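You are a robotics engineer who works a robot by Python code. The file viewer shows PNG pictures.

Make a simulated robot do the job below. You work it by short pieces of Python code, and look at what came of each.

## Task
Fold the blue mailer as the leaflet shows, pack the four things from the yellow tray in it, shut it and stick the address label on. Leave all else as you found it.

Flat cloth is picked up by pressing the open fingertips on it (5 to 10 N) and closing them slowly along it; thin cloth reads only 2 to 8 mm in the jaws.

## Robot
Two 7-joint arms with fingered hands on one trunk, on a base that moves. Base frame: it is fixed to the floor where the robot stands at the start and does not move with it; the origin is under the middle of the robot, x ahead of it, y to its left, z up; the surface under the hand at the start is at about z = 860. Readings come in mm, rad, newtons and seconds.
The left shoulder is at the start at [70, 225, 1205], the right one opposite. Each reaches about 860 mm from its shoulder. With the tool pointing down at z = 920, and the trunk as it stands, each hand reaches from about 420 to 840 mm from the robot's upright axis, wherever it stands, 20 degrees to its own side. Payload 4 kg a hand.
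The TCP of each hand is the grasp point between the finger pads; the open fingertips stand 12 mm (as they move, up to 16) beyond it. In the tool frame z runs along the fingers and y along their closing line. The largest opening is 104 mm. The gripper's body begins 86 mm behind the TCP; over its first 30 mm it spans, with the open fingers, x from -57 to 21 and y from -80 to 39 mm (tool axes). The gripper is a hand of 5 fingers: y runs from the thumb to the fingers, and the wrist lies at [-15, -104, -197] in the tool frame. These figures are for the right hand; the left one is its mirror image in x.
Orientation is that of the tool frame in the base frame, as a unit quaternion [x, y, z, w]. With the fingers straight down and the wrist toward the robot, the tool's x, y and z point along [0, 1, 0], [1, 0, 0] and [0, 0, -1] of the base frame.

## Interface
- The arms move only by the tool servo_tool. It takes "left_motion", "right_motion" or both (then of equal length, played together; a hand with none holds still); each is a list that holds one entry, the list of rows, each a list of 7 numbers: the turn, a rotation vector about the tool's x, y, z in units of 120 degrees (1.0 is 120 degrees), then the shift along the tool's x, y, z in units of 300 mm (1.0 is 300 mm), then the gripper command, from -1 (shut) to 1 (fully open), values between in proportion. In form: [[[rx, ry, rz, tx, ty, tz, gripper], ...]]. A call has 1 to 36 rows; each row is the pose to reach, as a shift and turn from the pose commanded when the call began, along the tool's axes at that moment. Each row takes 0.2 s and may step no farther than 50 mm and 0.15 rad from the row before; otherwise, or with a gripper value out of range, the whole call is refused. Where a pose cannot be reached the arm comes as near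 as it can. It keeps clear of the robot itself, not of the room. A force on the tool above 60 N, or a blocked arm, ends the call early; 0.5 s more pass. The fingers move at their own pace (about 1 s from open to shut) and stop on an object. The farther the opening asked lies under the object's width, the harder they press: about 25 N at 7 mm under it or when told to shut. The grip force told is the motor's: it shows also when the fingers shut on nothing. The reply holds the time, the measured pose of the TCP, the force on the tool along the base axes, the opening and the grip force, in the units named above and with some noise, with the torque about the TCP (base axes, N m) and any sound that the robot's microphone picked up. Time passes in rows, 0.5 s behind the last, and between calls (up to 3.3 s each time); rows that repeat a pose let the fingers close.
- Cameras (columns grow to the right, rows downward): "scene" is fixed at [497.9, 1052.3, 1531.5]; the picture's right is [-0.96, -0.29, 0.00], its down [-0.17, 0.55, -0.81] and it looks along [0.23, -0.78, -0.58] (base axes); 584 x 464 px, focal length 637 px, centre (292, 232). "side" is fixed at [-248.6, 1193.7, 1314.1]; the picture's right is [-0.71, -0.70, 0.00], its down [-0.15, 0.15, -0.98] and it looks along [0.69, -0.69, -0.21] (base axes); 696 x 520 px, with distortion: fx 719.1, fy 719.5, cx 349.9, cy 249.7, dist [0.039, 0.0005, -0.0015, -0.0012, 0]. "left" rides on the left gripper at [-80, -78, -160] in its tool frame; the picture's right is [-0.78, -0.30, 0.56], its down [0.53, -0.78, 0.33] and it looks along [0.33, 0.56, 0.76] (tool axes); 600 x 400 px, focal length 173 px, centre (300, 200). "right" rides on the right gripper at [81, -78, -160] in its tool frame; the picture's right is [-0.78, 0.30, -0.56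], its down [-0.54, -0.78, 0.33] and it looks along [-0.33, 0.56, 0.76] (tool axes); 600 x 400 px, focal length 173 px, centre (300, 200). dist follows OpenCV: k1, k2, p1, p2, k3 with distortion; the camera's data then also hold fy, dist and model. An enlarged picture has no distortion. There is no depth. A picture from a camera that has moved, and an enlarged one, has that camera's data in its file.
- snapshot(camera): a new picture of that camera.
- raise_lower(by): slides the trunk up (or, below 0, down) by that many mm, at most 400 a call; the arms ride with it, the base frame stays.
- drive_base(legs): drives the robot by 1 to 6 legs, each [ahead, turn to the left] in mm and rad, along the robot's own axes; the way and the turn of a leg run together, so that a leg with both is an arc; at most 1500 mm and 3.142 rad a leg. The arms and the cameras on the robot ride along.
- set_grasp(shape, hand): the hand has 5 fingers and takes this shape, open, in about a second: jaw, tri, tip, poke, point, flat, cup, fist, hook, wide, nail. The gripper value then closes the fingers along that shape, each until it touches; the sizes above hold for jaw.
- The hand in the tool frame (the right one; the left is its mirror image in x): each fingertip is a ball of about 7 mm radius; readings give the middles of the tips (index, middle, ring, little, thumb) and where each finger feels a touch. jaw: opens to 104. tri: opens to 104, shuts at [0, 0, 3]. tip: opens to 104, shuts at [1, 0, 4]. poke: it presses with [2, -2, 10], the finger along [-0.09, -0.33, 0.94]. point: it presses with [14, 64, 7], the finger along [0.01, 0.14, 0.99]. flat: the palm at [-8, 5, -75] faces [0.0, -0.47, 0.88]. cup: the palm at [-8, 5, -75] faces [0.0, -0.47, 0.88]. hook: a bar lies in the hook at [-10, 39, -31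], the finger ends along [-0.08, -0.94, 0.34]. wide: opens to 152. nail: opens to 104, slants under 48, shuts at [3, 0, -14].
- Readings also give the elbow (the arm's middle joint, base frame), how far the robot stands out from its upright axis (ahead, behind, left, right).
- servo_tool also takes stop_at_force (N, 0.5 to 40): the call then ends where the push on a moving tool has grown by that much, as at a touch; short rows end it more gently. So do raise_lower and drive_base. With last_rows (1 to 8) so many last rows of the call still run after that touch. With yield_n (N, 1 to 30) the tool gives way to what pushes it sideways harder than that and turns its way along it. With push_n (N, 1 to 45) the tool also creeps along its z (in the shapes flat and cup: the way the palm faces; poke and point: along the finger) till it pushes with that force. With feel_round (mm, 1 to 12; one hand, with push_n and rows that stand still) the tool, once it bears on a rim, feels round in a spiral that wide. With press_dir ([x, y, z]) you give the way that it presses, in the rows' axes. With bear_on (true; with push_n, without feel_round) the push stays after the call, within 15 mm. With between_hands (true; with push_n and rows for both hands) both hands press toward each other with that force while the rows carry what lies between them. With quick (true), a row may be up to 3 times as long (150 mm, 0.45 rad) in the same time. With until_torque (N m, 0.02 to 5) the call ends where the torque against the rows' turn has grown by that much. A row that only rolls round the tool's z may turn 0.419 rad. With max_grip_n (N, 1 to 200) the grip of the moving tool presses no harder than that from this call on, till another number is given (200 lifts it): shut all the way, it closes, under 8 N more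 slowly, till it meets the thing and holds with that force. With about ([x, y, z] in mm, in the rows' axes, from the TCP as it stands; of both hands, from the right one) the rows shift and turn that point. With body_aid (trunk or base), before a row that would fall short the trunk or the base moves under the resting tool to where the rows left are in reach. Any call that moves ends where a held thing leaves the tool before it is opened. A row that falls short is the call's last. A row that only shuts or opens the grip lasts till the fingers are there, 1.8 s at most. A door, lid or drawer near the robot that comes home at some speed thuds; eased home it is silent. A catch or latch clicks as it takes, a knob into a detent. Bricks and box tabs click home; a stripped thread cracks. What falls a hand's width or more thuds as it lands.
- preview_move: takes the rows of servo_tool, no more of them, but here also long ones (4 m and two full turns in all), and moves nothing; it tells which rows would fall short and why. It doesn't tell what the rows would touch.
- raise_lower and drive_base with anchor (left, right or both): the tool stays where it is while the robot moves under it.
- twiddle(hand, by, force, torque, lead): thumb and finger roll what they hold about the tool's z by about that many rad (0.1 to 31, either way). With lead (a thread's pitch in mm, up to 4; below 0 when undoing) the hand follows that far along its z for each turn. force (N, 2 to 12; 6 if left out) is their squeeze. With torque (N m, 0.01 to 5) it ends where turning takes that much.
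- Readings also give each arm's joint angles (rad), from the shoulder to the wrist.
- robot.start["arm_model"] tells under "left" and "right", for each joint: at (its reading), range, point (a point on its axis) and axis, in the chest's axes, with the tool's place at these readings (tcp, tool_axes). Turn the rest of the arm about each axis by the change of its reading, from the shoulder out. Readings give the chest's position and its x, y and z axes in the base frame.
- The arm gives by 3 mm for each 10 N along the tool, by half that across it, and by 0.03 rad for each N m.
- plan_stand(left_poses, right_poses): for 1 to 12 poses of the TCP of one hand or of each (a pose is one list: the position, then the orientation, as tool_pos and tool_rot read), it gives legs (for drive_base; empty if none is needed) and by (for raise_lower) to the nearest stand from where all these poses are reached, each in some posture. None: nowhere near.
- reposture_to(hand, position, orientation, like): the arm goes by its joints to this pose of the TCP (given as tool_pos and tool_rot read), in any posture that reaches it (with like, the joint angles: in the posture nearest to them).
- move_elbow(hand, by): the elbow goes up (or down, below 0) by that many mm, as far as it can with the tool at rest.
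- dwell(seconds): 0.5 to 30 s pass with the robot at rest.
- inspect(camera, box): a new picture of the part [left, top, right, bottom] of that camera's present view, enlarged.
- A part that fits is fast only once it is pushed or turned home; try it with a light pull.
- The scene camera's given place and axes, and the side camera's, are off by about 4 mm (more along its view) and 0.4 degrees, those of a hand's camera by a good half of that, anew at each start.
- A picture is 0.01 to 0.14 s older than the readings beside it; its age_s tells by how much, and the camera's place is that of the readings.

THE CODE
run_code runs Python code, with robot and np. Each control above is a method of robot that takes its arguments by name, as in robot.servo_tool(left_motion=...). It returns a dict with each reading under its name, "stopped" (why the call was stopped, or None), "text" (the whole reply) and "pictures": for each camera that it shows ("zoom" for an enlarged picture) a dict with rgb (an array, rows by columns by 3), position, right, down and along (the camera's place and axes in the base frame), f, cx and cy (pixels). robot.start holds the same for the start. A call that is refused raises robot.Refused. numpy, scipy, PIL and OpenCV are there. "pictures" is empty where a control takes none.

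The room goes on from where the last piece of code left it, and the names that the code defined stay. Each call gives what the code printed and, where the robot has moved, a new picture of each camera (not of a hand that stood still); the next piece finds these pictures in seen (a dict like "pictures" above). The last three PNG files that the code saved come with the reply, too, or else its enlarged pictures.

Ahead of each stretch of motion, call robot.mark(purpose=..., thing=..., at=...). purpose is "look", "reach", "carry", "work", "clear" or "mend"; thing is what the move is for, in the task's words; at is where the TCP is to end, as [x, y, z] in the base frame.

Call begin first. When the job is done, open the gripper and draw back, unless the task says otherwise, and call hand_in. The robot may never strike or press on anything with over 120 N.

Request:
begin()

```text
The code runs in /workdir/runs/start0.
time_s: 0.0
left_tool_pos: [532.4, 233.5, 1115.6]
left_tool_rot: [0.707, 0.707, 0.0, -0.001]
left_force: [-0.5, 0.5, -0.2]
left_torque: [-0.01, 0.0, -0.01]
left_gripper_width: 103.7
left_grasp_force: 0.1
left_shape: jaw
left_fingertips: [[-5.6, 57.4, 3.0], [11.0, 59.5, 4.8], [27.9, 60.2, 0.4], [42.9, 57.8, -18.6], [0.3, -59.0, 1.5]]
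left_joint angles: [1.175, 0.822, -0.688, 2.021, 0.988, -1.819, 0.82]
left_elbow: [292.1, 458.3, 1128.7]
right_tool_pos: [473.0, -188.8, 1100.2]
right_tool_rot: [0.708, 0.707, 0.0, -0.001]
right_force: [0.3, -0.4, 0.2]
right_torque: [0.0, 0.0, -0.02]
right_gripper_width: 103.6
right_grasp_force: 0.1
right_shape: jaw
right_fingertips: [[5.9, 57.6, 3.4], [-11.2, 58.5, 3.8], [-27.4, 59.0, 0.4], [-43.0, 56.2, -18.5], [0.1, -59.2, 2.0]]
right_joint angles: [1.56, 0.972, -1.211, 2.25, 1.171, -1.639, 1.199]
right_elbow: [273.9, -483.2, 1209.6]
trunk travel left (down, up): [-700.0, 240.0]
robot x, y, heading: [4.0, 2.0, -0.001]
stands out: [608.0, 270.0, 538.0, 558.0]
chest position: [-0.4, 0.5, 1204.3]
chest axes: [[1.0, 0.0, -0.0002], [0.0, 1.0, 0.0], [0.0002, 0.0, 1.0]]
at 0 s; pictures: scene, right, left, side
```

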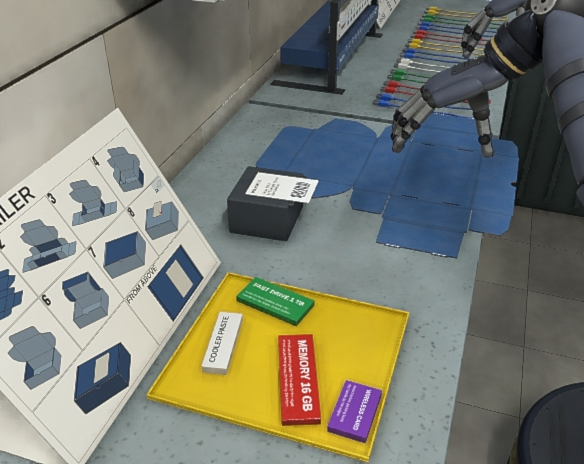

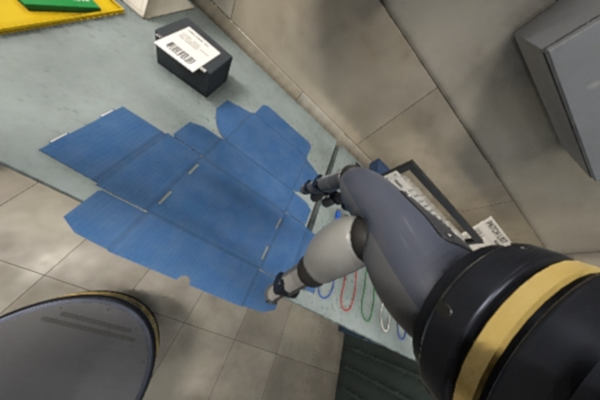

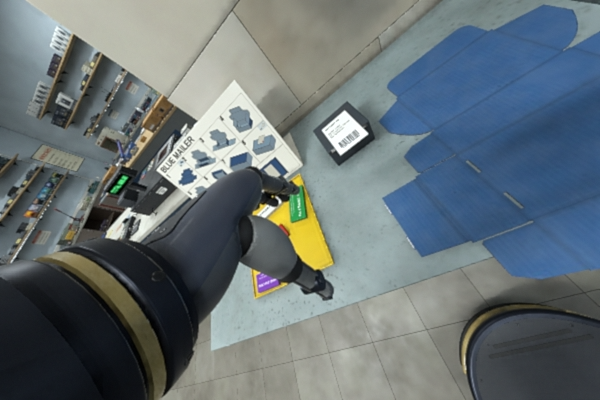

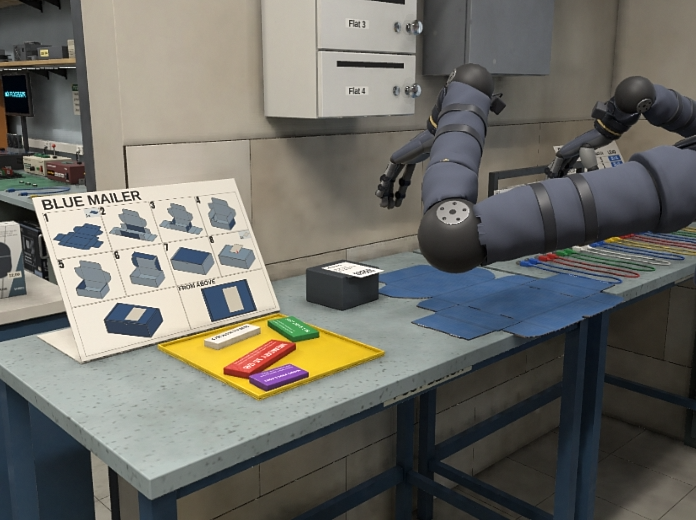

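```python
import numpy as np
from PIL import Image
print(robot.start.keys())
def sv(r,name,scale=1):
    p=r['pictures']; k=list(p.keys())[0]
    im=Image.fromarray(p[k]['rgb'])
    if scale!=1: im=im.resize((int(im.width*scale),int(im.height*scale)),Image.LANCZOS)
    im.save(name); print(k,im.size); return p[k]
z1=sv(robot.inspect(camera='side',box=[25,170,295,370]),'a.png')
z2=sv(robot.inspect(camera='side',box=[35,195,155,285]),'b.png')
z3=sv(robot.inspect(camera='side',box=[140,185,260,275]),'c.png')
```

```text
dict_keys(['stopped', 'text', 'time_s', 'left_tool_pos', 'left_tool_rot', 'left_force', 'left_torque', 'left_gripper_width', 'left_grasp_force', 'left_shape', 'left_fingertips', 'left_joint angles', 'left_elbow', 'right_tool_pos', 'right_tool_rot', 'right_force', 'right_torque', 'right_gripper_width', 'right_grasp_force', 'right_shape', 'right_fingertips', 'right_joint angles', 'right_elbow', 'trunk travel left (down, up)', 'robot x, y, heading', 'stands out', 'chest position', 'chest axes', 'pictures', 'arm_model'])
zoom (696, 517)
zoom (696, 517)
zoom (696, 517)
at 0 s; pictures: a.png, b.png, c.png
```

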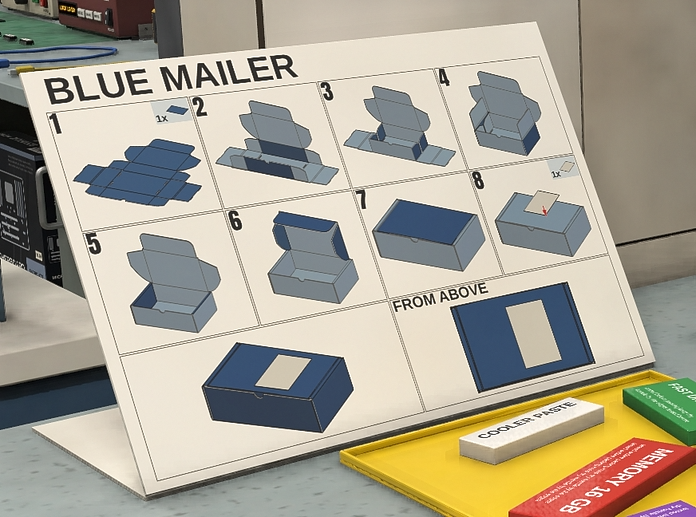

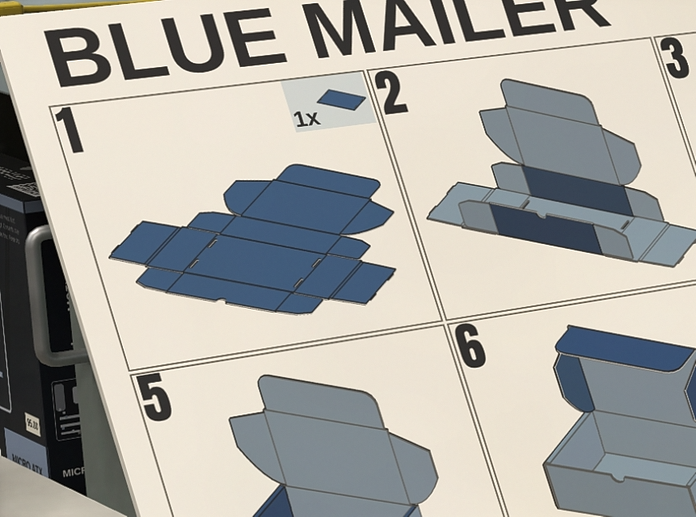

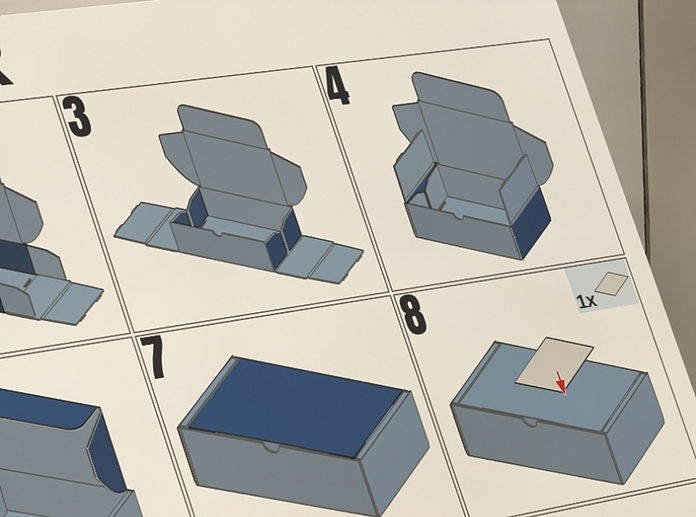

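```python
z1=sv(robot.inspect(camera='side',box=[55,245,175,335]),'a.png')
z2=sv(robot.inspect(camera='side',box=[160,245,280,335]),'b.png')
z3=sv(robot.inspect(camera='scene',box=[0,130,220,420]),'c.png',1.5)
```

```text
zoom (696, 517)
zoom (696, 517)
zoom (876, 696)
at 0 s; pictures: a.png, b.png, c.png
```

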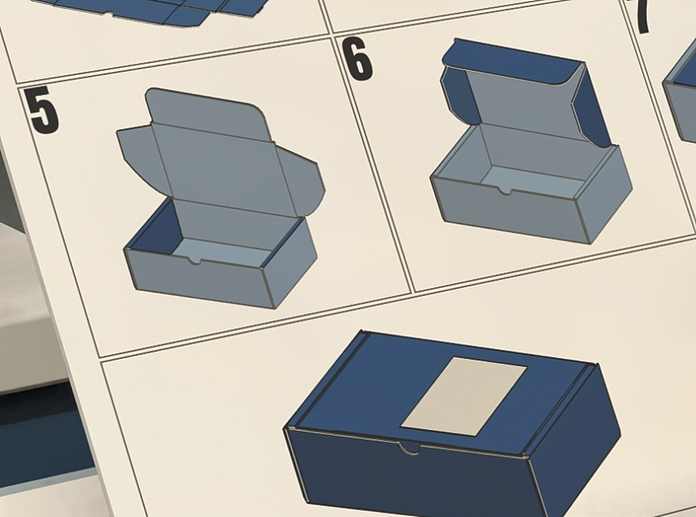

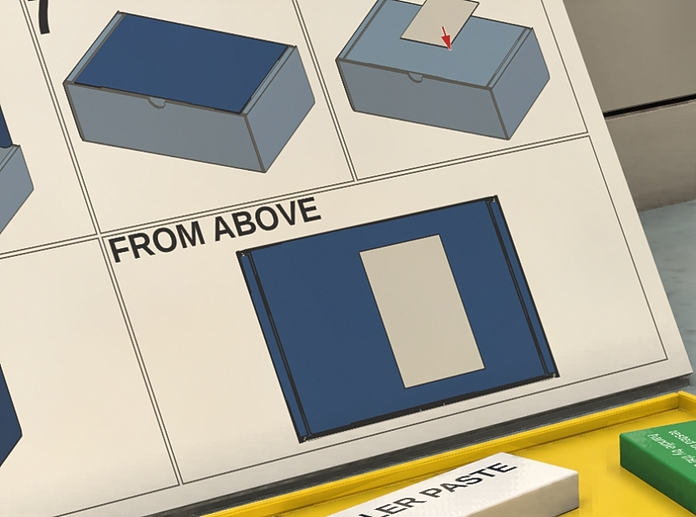

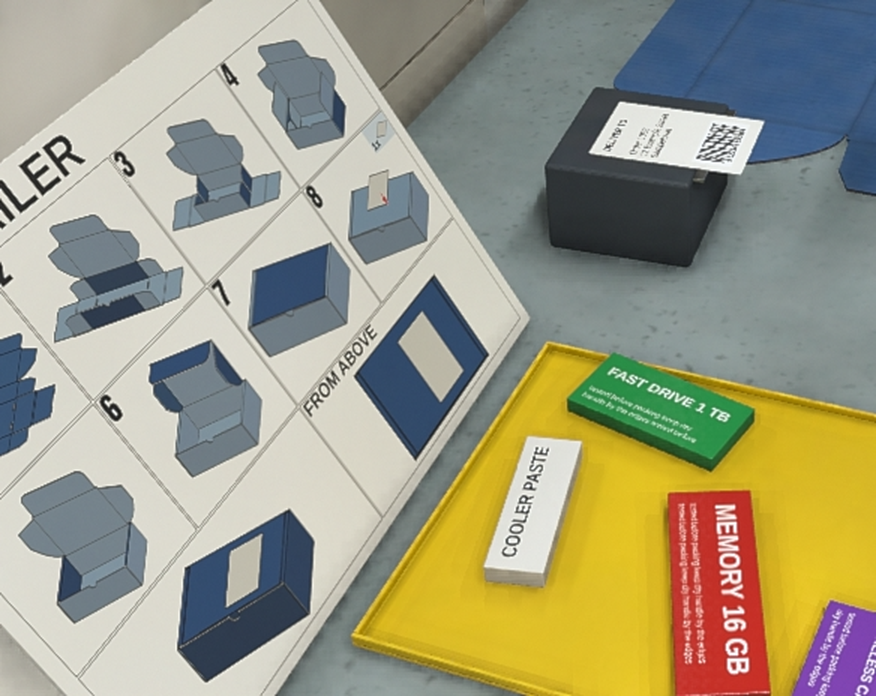

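```python
zm=sv(robot.inspect(camera='scene',box=[245,90,535,280]),'a.png',1.5)
zs=sv(robot.inspect(camera='side',box=[365,240,635,360]),'b.png',1.5)
zr=sv(robot.inspect(camera='right',box=[20,80,340,320]),'c.png',1.5)
for z in (zm,zs,zr): print({k:v for k,v in z.items() if k!='rgb'})
```

```text
zoom (876, 696)
zoom (1044, 775)
zoom (900, 600)
{'position': array([ 497.9, 1052.3, 1531.5]), 'right': array([-0.9575, -0.2884,  0.    ]), 'down': array([-0.1671,  0.5549, -0.8149]), 'along': array([ 0.235 , -0.7803, -0.5796]), 'f': 1283.6, 'cx': 94.6, 'cy': 326.6, 'age_s': 0.089}
{'position': array([-248.6, 1193.7, 1314.1]), 'right': array([-0.7105, -0.7037,  0.    ]), 'down': array([-0.1501,  0.1515, -0.977 ]), 'along': array([ 0.6875, -0.6942, -0.2133]), 'f': 1862.8, 'cx': -39.3, 'cy': 128.2, 'age_s': 0.099}
{'position': array([ 394.3, -109.9, 1261.4]), 'right': array([ 0.2958, -0.7762,  0.5567]), 'down': array([-0.7774, -0.5343, -0.3319]), 'along': array([ 0.5551, -0.3346, -0.7615]), 'f': 289.0, 'cx': 500.0, 'cy': 200.0, 'age_s': 0.111}
at 0 s; pictures: a.png, b.png, c.png
```

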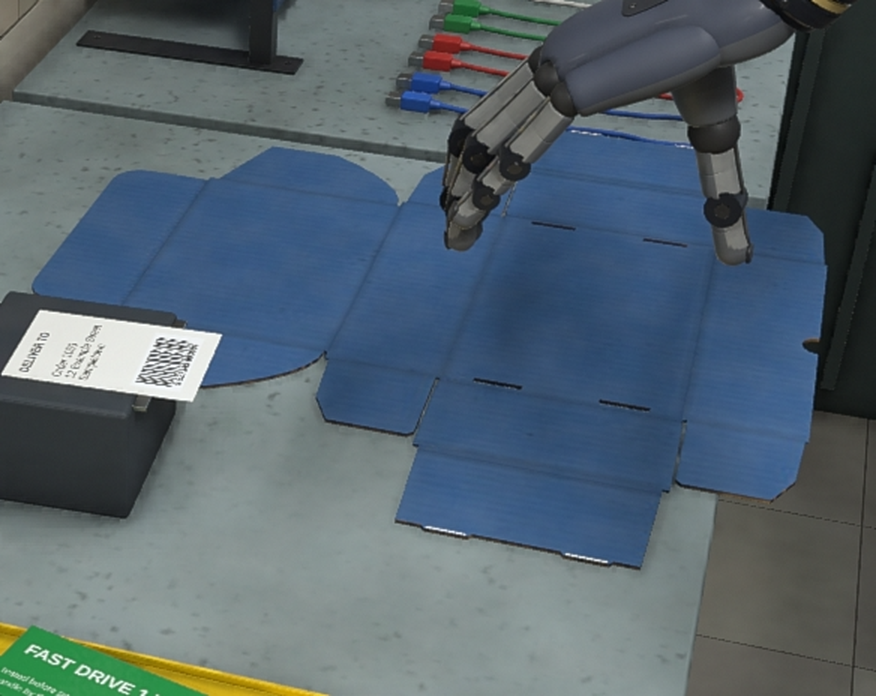

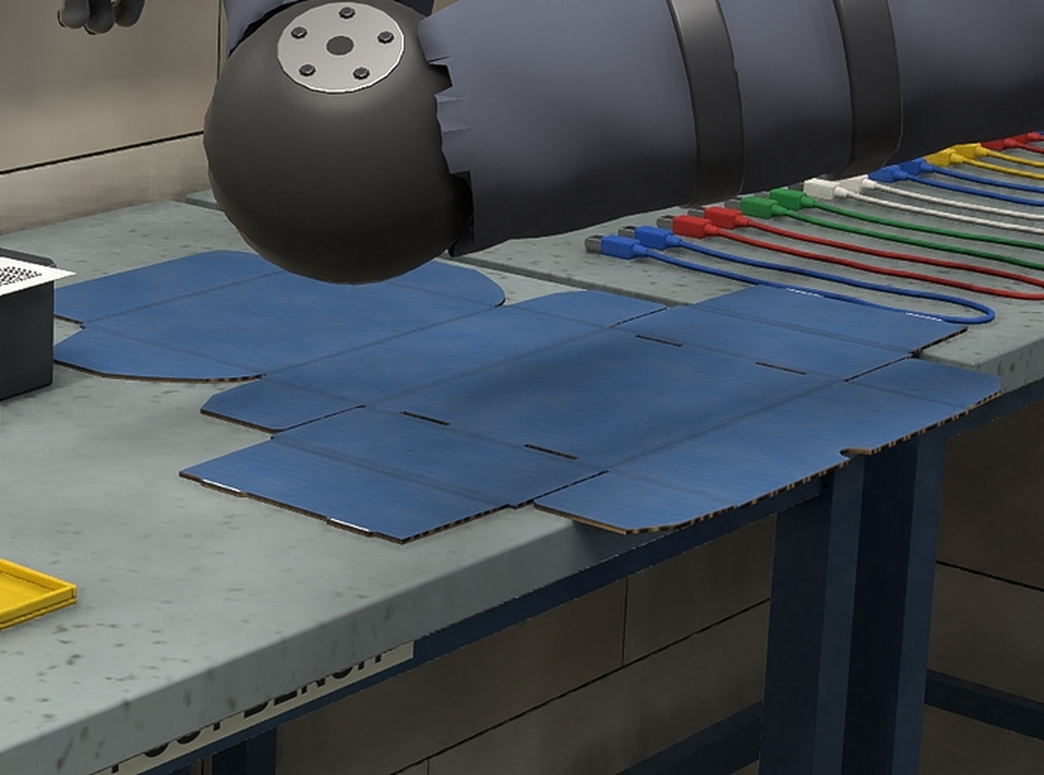

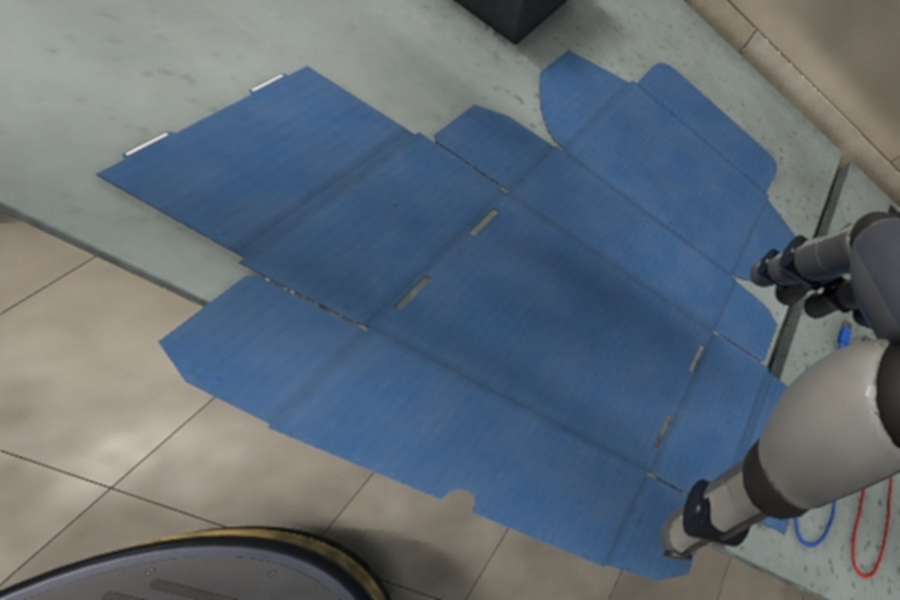

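```python
import cv2
from scipy.spatial.transform import Rotation as Rot
from PIL import ImageDraw
def proj(c,P):
    P=np.atleast_2d(np.array(P,float)); d=P-np.array(c['position'])
    x=d@np.array(c['right']); y=d@np.array(c['down']); z=d@np.array(c['along'])
    xn=x/z; yn=y/z
    fx=c['f']; fy=c.get('fy',fx)
    if 'dist' in c and c['dist'] is not None:
        k1,k2,p1,p2,k3=c['dist']; r2=xn*xn+yn*yn
        ra=1+k1*r2+k2*r2*r2+k3*r2**3
        xn,yn=xn*ra+2*p1*xn*yn+p2*(r2+2*xn*xn), yn*ra+p1*(r2+2*yn*yn)+2*p2*xn*yn
    u=fx*xn+c['cx']; v=fy*yn+c['cy']
    u=np.where(z>1,u,-1e5)
    return np.stack([u,v],-1)
def ray(c,uv):
    fx=c['f']; fy=c.get('fy',fx)
    xn=(uv[0]-c['cx'])/fx; yn=(uv[1]-c['cy'])/fy
    if 'dist' in c and c['dist'] is not None:
        o=cv2.undistortPoints(np.array([[[xn,yn]]],float),np.eye(3),np.array(c['dist'],float))[0,0]; xn,yn=o
    d=xn*np.array(c['right'])+yn*np.array(c['down'])+np.array(c['along'])
    return np.array(c['position'],float),d/np.linalg.norm(d)
def bp(c,uv,z):
    o,d=ray(c,uv); return o+d*(z-o[2])/d[2]
def tri(*a):
    A=np.zeros((3,3));b=np.zeros(3);R=[]
    for c,uv in a:
        o,d=ray(c,uv); M=np.eye(3)-np.outer(d,d); A+=M; b+=M@o; R.append((o,M))
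    p=np.linalg.solve(A,b); return p,[round(float(np.linalg.norm(M@(p-o))),1) for o,M in R]
def ortho(c,xr,yr,z,s=2,grid=50,name=None):
    # picture: up = +x, left=+y
    xs=np.arange(xr[1],xr[0],-1/s); ys=np.arange(yr[1],yr[0],-1/s)
    X,Y=np.meshgrid(xs,ys,indexing='ij')
    uv=proj(c,np.stack([X.ravel(),Y.ravel(),np.full(X.size,z)],-1)).reshape(X.shape+(2,)).astype(np.float32)
    im=cv2.remap(np.ascontiguousarray(c['rgb']),uv[...,0]-0.5,uv[...,1]-0.5,cv2.INTER_CUBIC)
    I=Image.fromarray(im); D=ImageDraw.Draw(I,'RGBA')
    if grid:
        for x in range(int(np.ceil(xr[0]/grid))*grid,int(xr[1])+1,grid):
            v=(xr[1]-x)*s; D.line([(0,v),(I.width,v)],fill=(255,255,0,60)); D.text((2,v),str(x),fill=(255,0,0,255))
        for y in range(int(np.ceil(yr[0]/grid))*grid,int(yr[1])+1,grid):
            u=(yr[1]-y)*s; D.line([(u,0),(u,I.height)],fill=(255,255,0,60)); D.text((u+2,2),str(y),fill=(255,0,0,255))
    if name: I.save(name)
    return I
S0=robot.start['pictures']
for k in S0: print(k,{a:b for a,b in S0[k].items() if a!='rgb'})
ortho(zm,(330,900),(-400,200),862,1.7,name='a.png')
ortho(zr,(330,900),(-400,200),862,1.7,name='b.png')
ortho(zs,(330,900),(-400,200),862,1.7,name='c.png')
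print(robot.start['arm_model'])
```

```text
scene {'position': array([ 497.9, 1052.3, 1531.5]), 'right': array([-0.9575, -0.2884,  0.    ]), 'down': array([-0.1671,  0.5549, -0.8149]), 'along': array([ 0.235 , -0.7803, -0.5796]), 'f': 637.4, 'cx': 292.0, 'cy': 232.0, 'age_s': 0.089}
right {'position': array([ 394.3, -109.9, 1261.4]), 'right': array([ 0.2958, -0.7762,  0.5567]), 'down': array([-0.7774, -0.5343, -0.3319]), 'along': array([ 0.5551, -0.3346, -0.7615]), 'f': 173.4, 'cx': 300.0, 'cy': 200.0, 'age_s': 0.111}
left {'position': array([ 454.3,  151.9, 1273.8]), 'right': array([-0.2957, -0.777 , -0.5558]), 'down': array([-0.7773,  0.5339, -0.3328]), 'along': array([ 0.5553,  0.3335, -0.7619]), 'f': 173.4, 'cx': 300.0, 'cy': 200.0, 'age_s': 0.086}
side {'position': array([-248.6, 1193.7, 1314.1]), 'right': array([-0.7105, -0.7037,  0.    ]), 'down': array([-0.1501,  0.1515, -0.977 ]), 'along': array([ 0.6875, -0.6942, -0.2133]), 'f': 719.1, 'cx': 349.9, 'cy': 249.7, 'fy': 719.5, 'dist': array([ 0.039 ,  0.0005, -0.0015, -0.0012,  0.    ]), 'model': 'radial', 'age_s': 0.099}
{'left': {'at': [1.1753, 0.82188, -0.68818, 2.02161, 0.98768, -1.81933, 0.81943], 'range': [[-1.15192, 2.96706], [-0.40143, 2.56563], [-2.56563, 2.56563], [0.03491, 2.51327], [-2.86234, 2.86234], [-2.00713, 2.00713], [-3.00197, 3.00197]], 'point': [[69.8, 155.0, 0.1], [69.8, 225.0, 0.1], [132.0, 297.5, -25.9], [291.7, 458.1, -75.8], [347.0, 397.2, -16.8], [427.2, 247.9, 108.5], [460.3, 247.9, 64.6]], 'axis': [[0.0, -1.0, 0.0], [0.3851, 0.0, 0.9229], [-0.6283, -0.7325, 0.2622], [0.2776, -0.5259, -0.804], [-0.3804, 0.7083, -0.5946], [-0.5835, -0.6827, -0.4398], [-0.6019, 0.0, 0.7986]], 'slides': [False, False, False, False, False, False, False], 'tcp': [531.7, 232.9, -88.7], 'tool_axes': [[-0.0001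, 1.0, 0.0], [1.0, 0.0001, 0.0001], [0.0001, 0.0, -1.0]]}, 'right': {'at': [1.56032, 0.9718, -1.21073, 2.25025, 1.17094, -1.63834, 1.19904], 'range': [[-1.15192, 2.96706], [-0.40143, 2.56563], [-2.56563, 2.56563], [0.03491, 2.51327], [-2.86234, 2.86234], [-2.00713, 2.00713], [-3.00197, 3.00197]], 'point': [[69.8, -155.0, 0.1], [69.8, -225.0, 0.1], [125.6, -306.8, -0.5], [271.3, -487.0, 5.1], [314.7, -401.0, 36.2], [367.3, -205.1, 93.5], [400.4, -205.2, 49.6]], 'axis': [[0.0, -1.0, 0.0], [-0.0102, 0.0, -0.9999], [0.5637, -0.8259, -0.0058], [-0.2815, -0.1987, 0.9388], [0.2498, 0.9294, 0.2716], [0.7438, -0.3638, 0.5607], [0.6017, -0.001, -0.7987]], 'slides': [False, False, False, False, False, False, False], 'tcp': [471.7, -190.3, -103.8], 'tool_axes': [[0.0011, 1.0, -0.0004], [1.0, -0.0011, -0.0002], [-0.0002, -0.0004, -1.0]]}}
at 0 s; pictures: a.png, b.png, c.png
```

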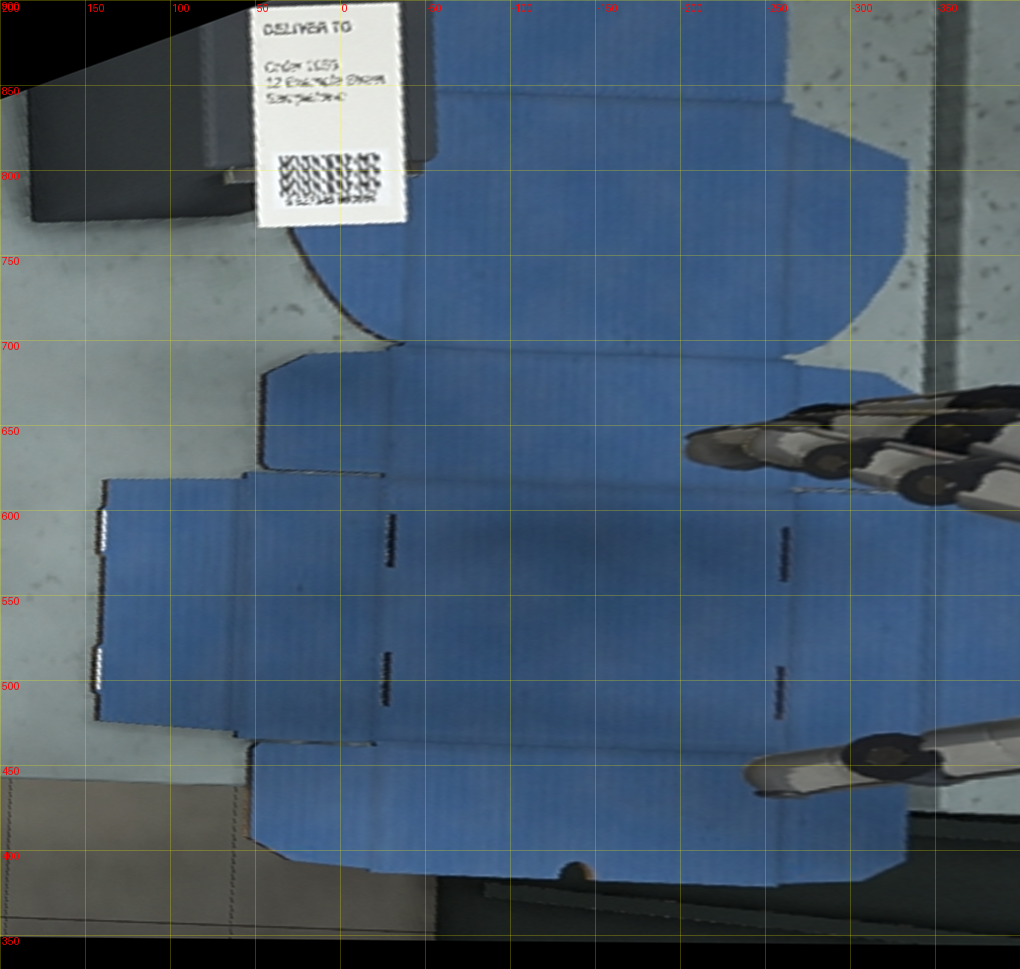

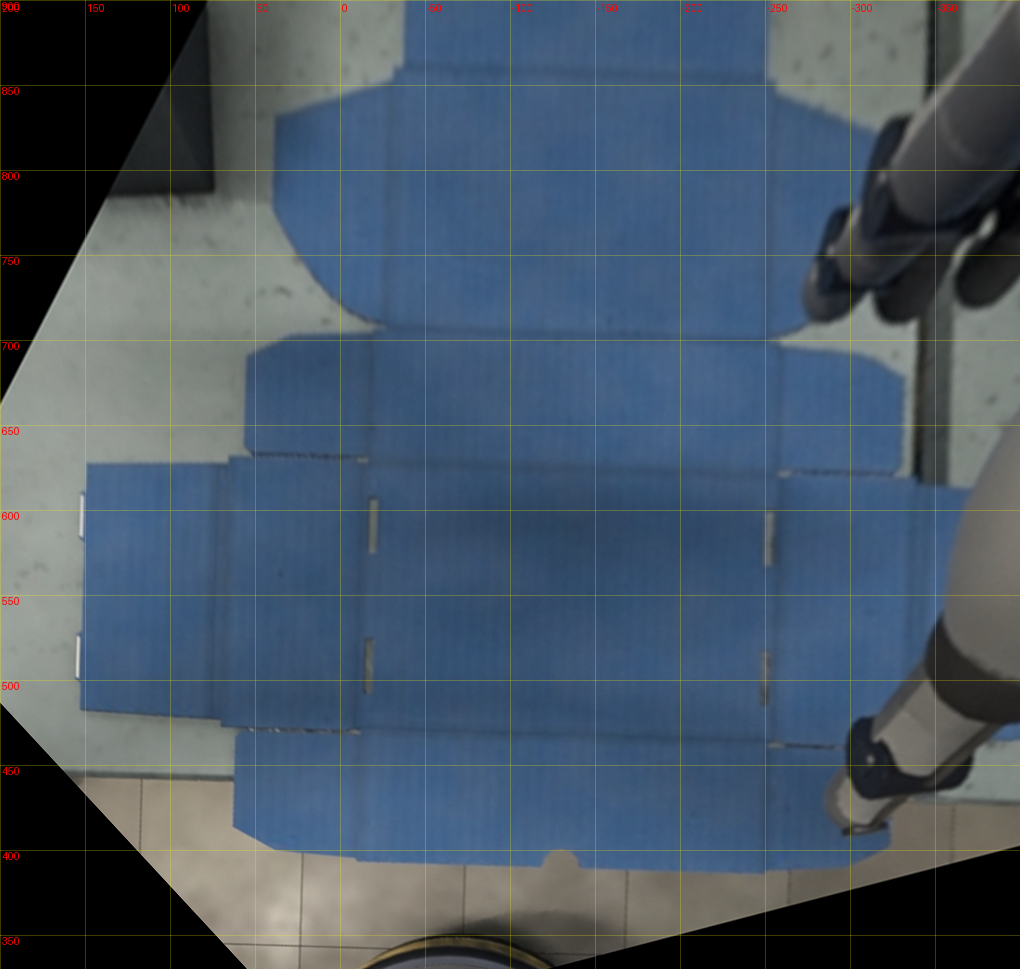

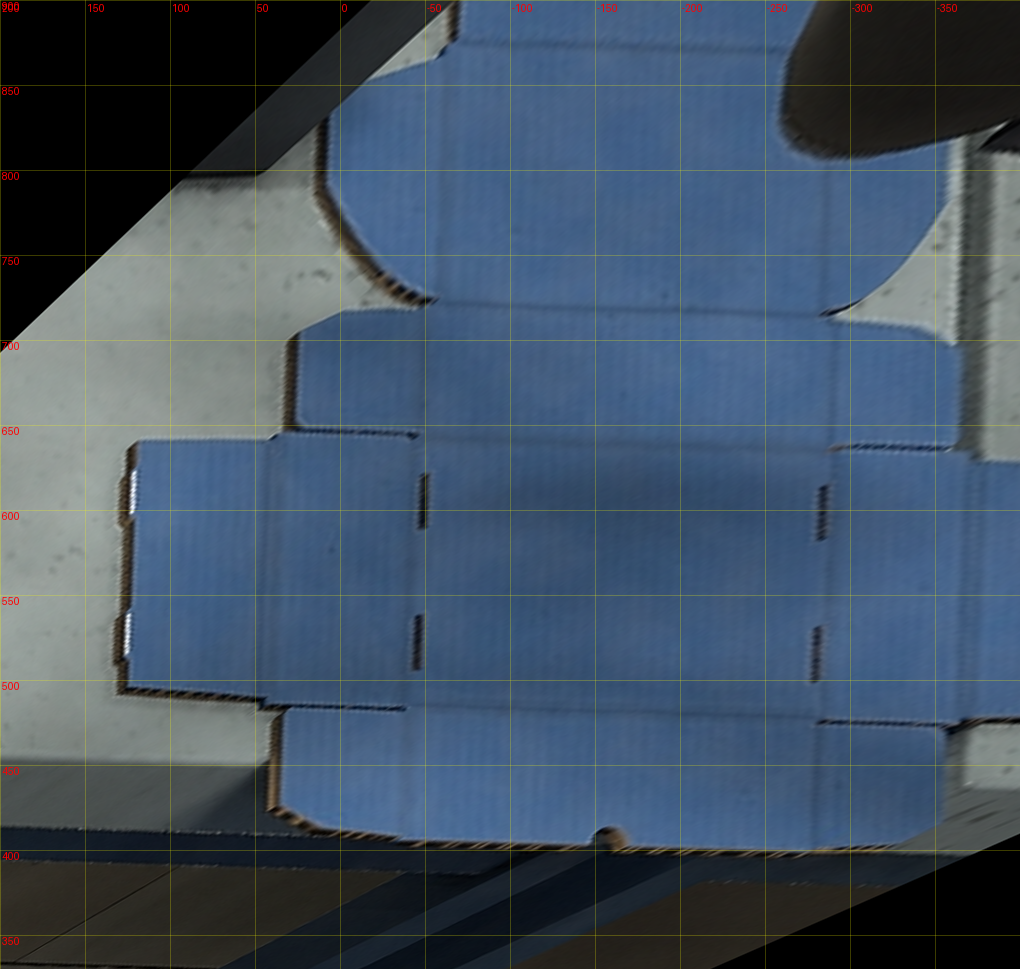

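```python
zl=robot.inspect(camera='left',box=[340,0,600,290])['pictures']['zoom']
ortho(zl,(330,1000),(-450,250),862,1.5,name='a.png')
zl2=robot.inspect(camera='left',box=[200,70,440,310])['pictures']['zoom']
ortho(zl2,(350,1050),(0,700),862,1.4,name='b.png')
ortho(S0['scene'],(350,1050),(-550,700),862,1.0,name='c.png')
```

```text
at 0 s; pictures: a.png, b.png, c.png
```

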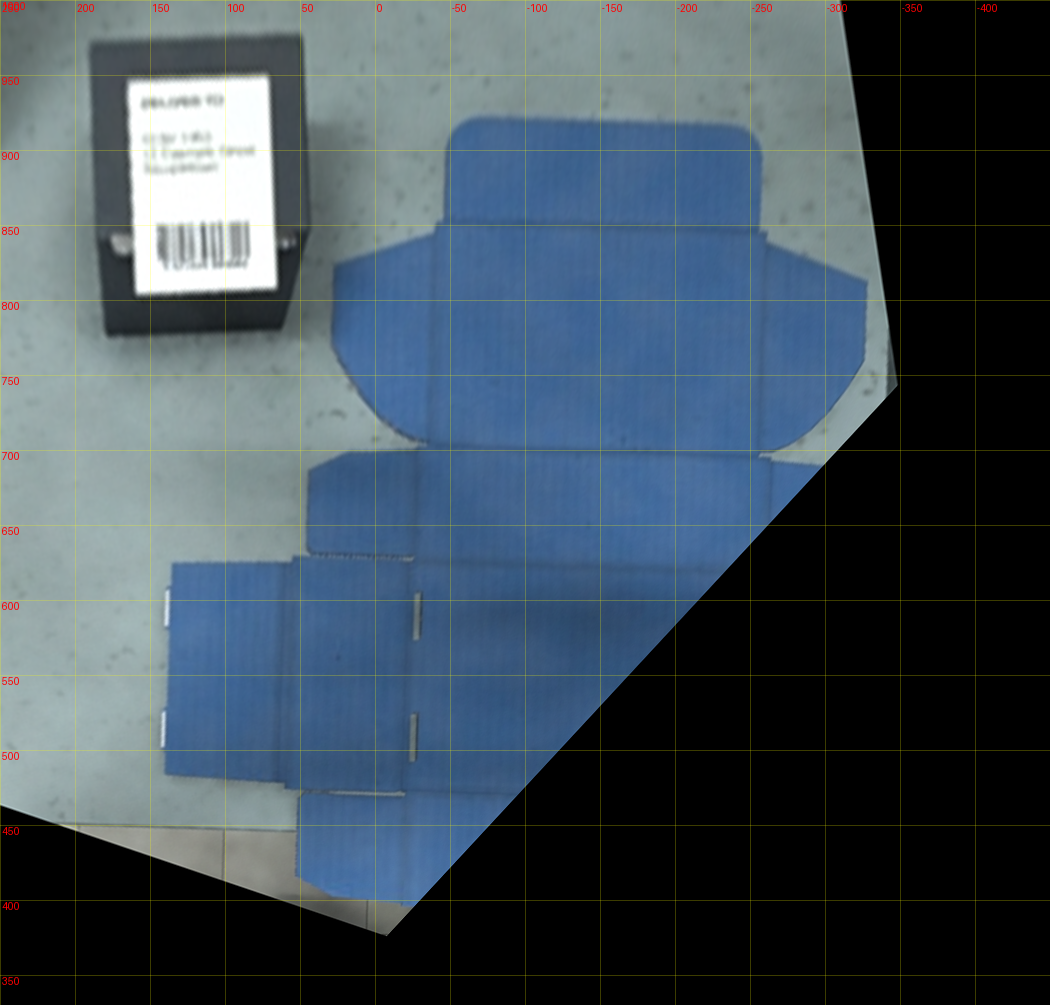

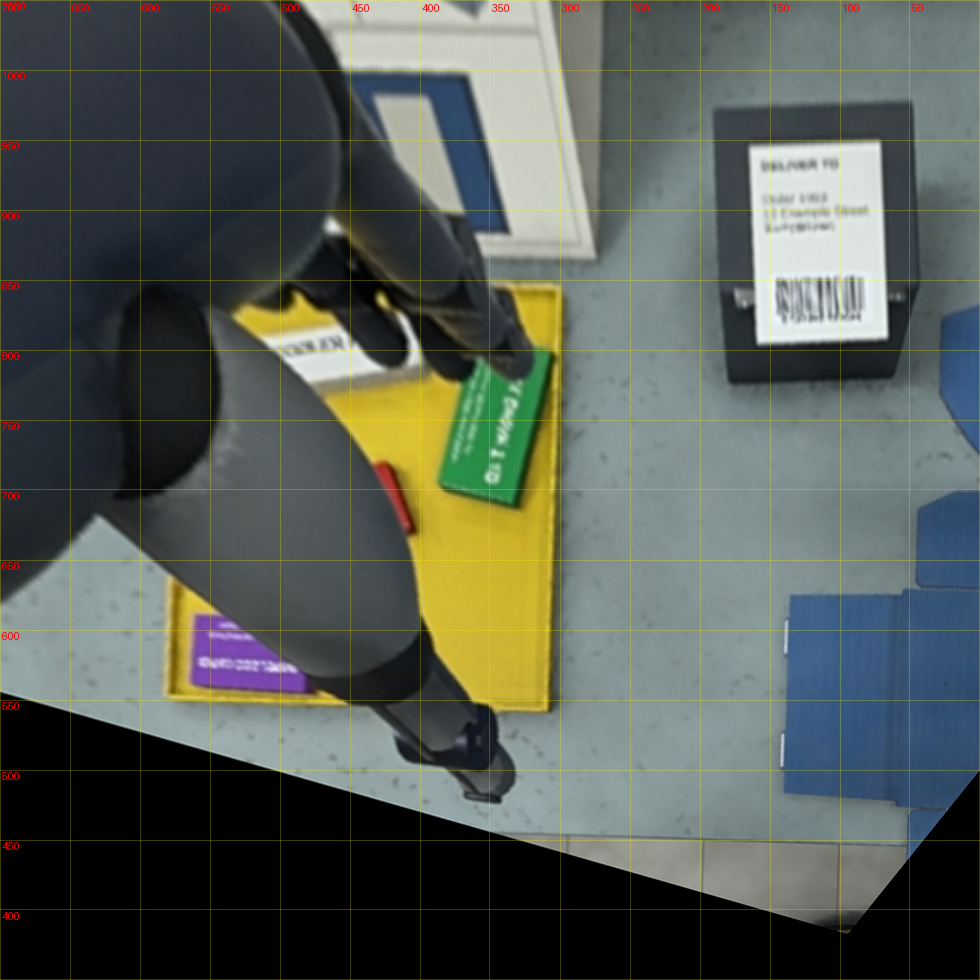

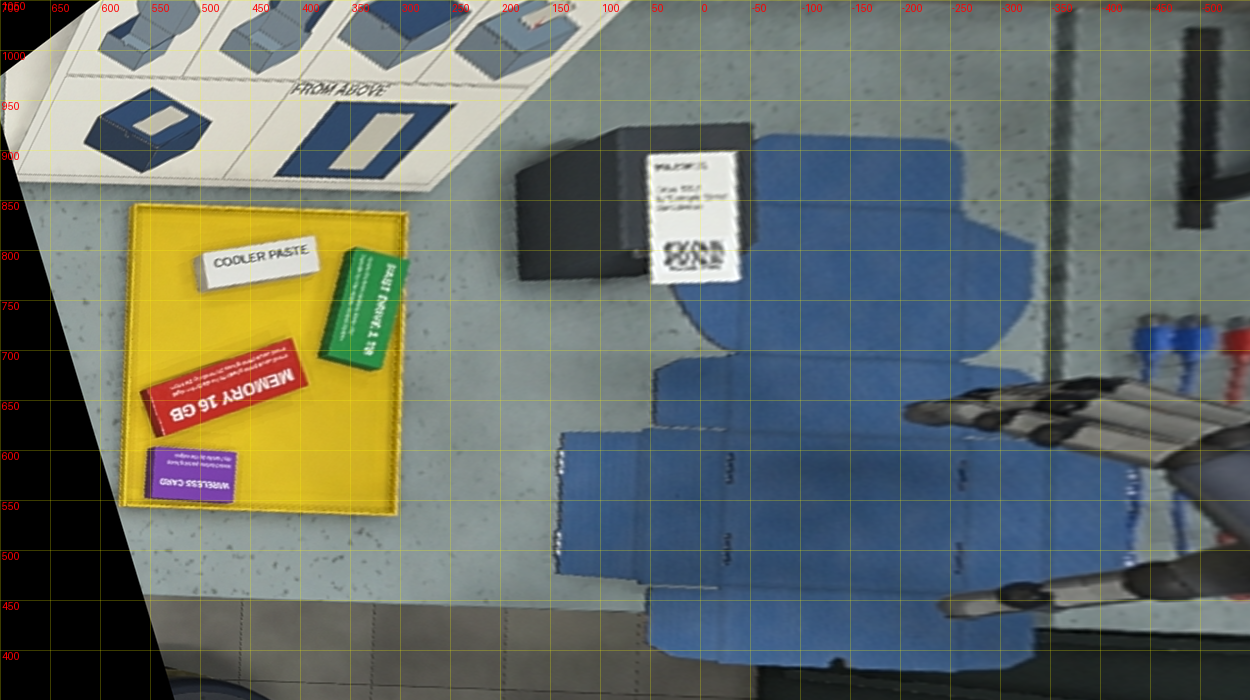

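```python
zh=sv(robot.inspect(camera='scene',box=[380,0,584,165]),'a.png',1.6)
zp=sv(robot.inspect(camera='side',box=[290,235,410,325]),'b.png',1.3)
zg=sv(robot.inspect(camera='side',box=[530,230,650,320]),'c.png',1.3)
```

```text
zoom (934, 742)
zoom (904, 672)
zoom (904, 672)
at 0 s; pictures: a.png, b.png, c.png
```

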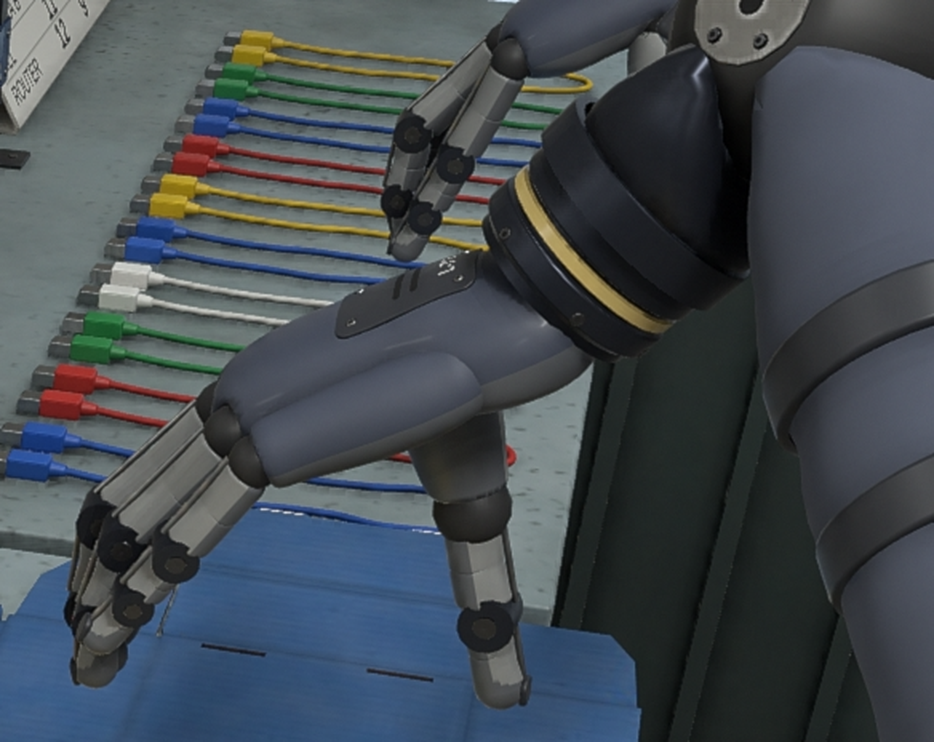

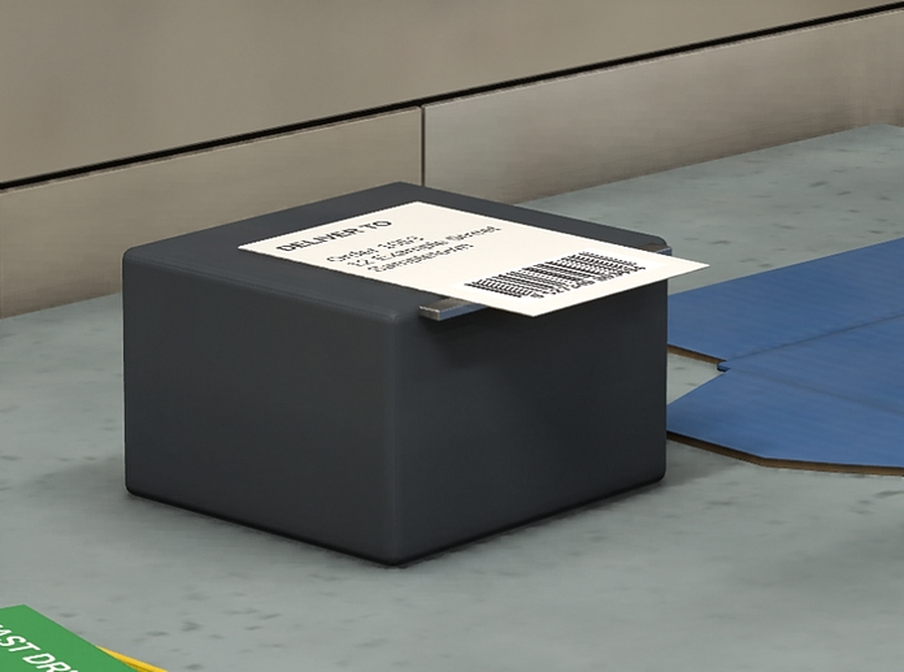

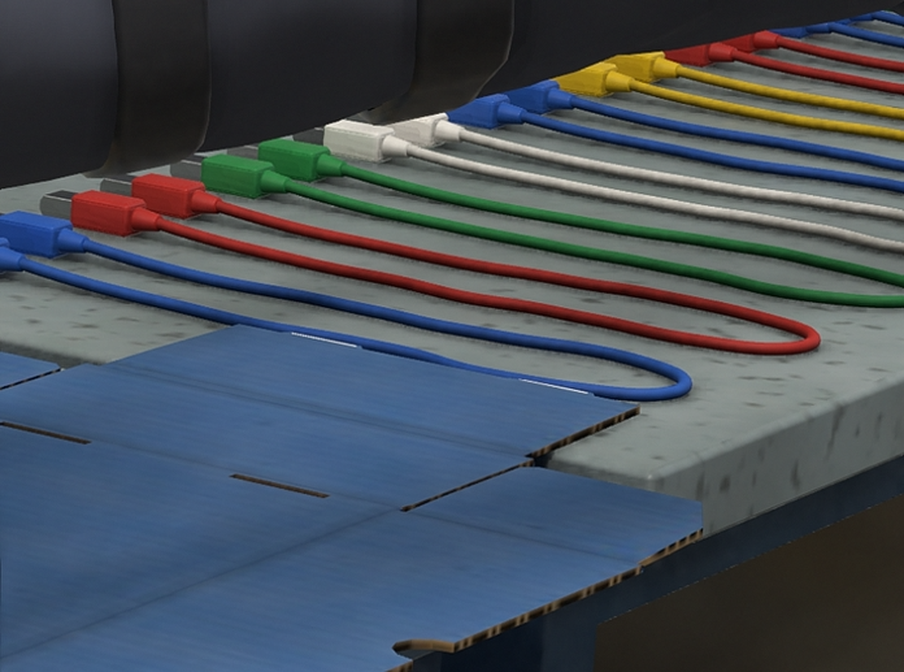

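```python
import time
st=robot.start
def pose(r,h): return np.array(r[h+'_tool_pos'],float),Rot.from_quat(r[h+'_tool_rot'])
pL,RL=pose(st,'left')
def toolplane(c,uv,p,R,x):
    o,d=ray(c,uv); o=R.inv().apply(o-p); d=R.inv().apply(d); return (o+d*(x-o[0])/d[0]).round(0)
for n,uv,x in [('thumb tip',(498,688),0),('thumb IP',(486,628),0),('thumb MCP',(473,514),-2),('thumb base',(455,420),-2),
  ('little MCP',(245,461),43),('little PIP',(175,563),43),('little DIP',(133,607),43),('little tip',(100,635),43),
  ('ring MCP',(222,428),28),('ring PIP',(120,548),28),('mid MCP',(212,402),11),('mid PIP',(95,523),11),('mid DIP',(80,608),11),('mid tip',(92,668),11),
  ('wrist ring top',(490,200),15),('wrist ring bot',(640,350),15),('wrist ring ctr',(575,262),45),('back of hand',(350,290),10),('heel',(585,365),25)]:
    print(n,toolplane(zh,np.array(uv)/1.6,pL,RL,x))
z=sv(robot.inspect(camera='side',box=[360,50,530,230]),'a.png',1.4)
z=sv(robot.inspect(camera='side',box=[530,60,696,200]),'b.png',1.4)
```

```text
thumb tip [  0. -67.   2.]
thumb IP [  0. -60. -17.]
thumb MCP [ -2. -50. -52.]
thumb base [ -2. -41. -80.]
little MCP [ 43.  15. -80.]
little PIP [ 43.  31. -46.]
little DIP [ 43.  41. -30.]
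little tip [ 43.  50. -20.]
ring MCP [ 28.  23. -83.]
ring PIP [ 28.  48. -41.]
mid MCP [ 11.  28. -83.]
mid PIP [ 11.  58. -41.]
mid DIP [ 11.  60. -12.]
mid tip [11. 55.  8.]
wrist ring top [  15.  -39. -151.]
wrist ring bot [  15.  -86. -113.]
wrist ring ctr [  45.  -63. -146.]
back of hand [  10.   -6. -120.]
heel [  25.  -72. -111.]
zoom (974, 723)
zoom (974, 723)
at 0 s; pictures: a.png, b.png
```

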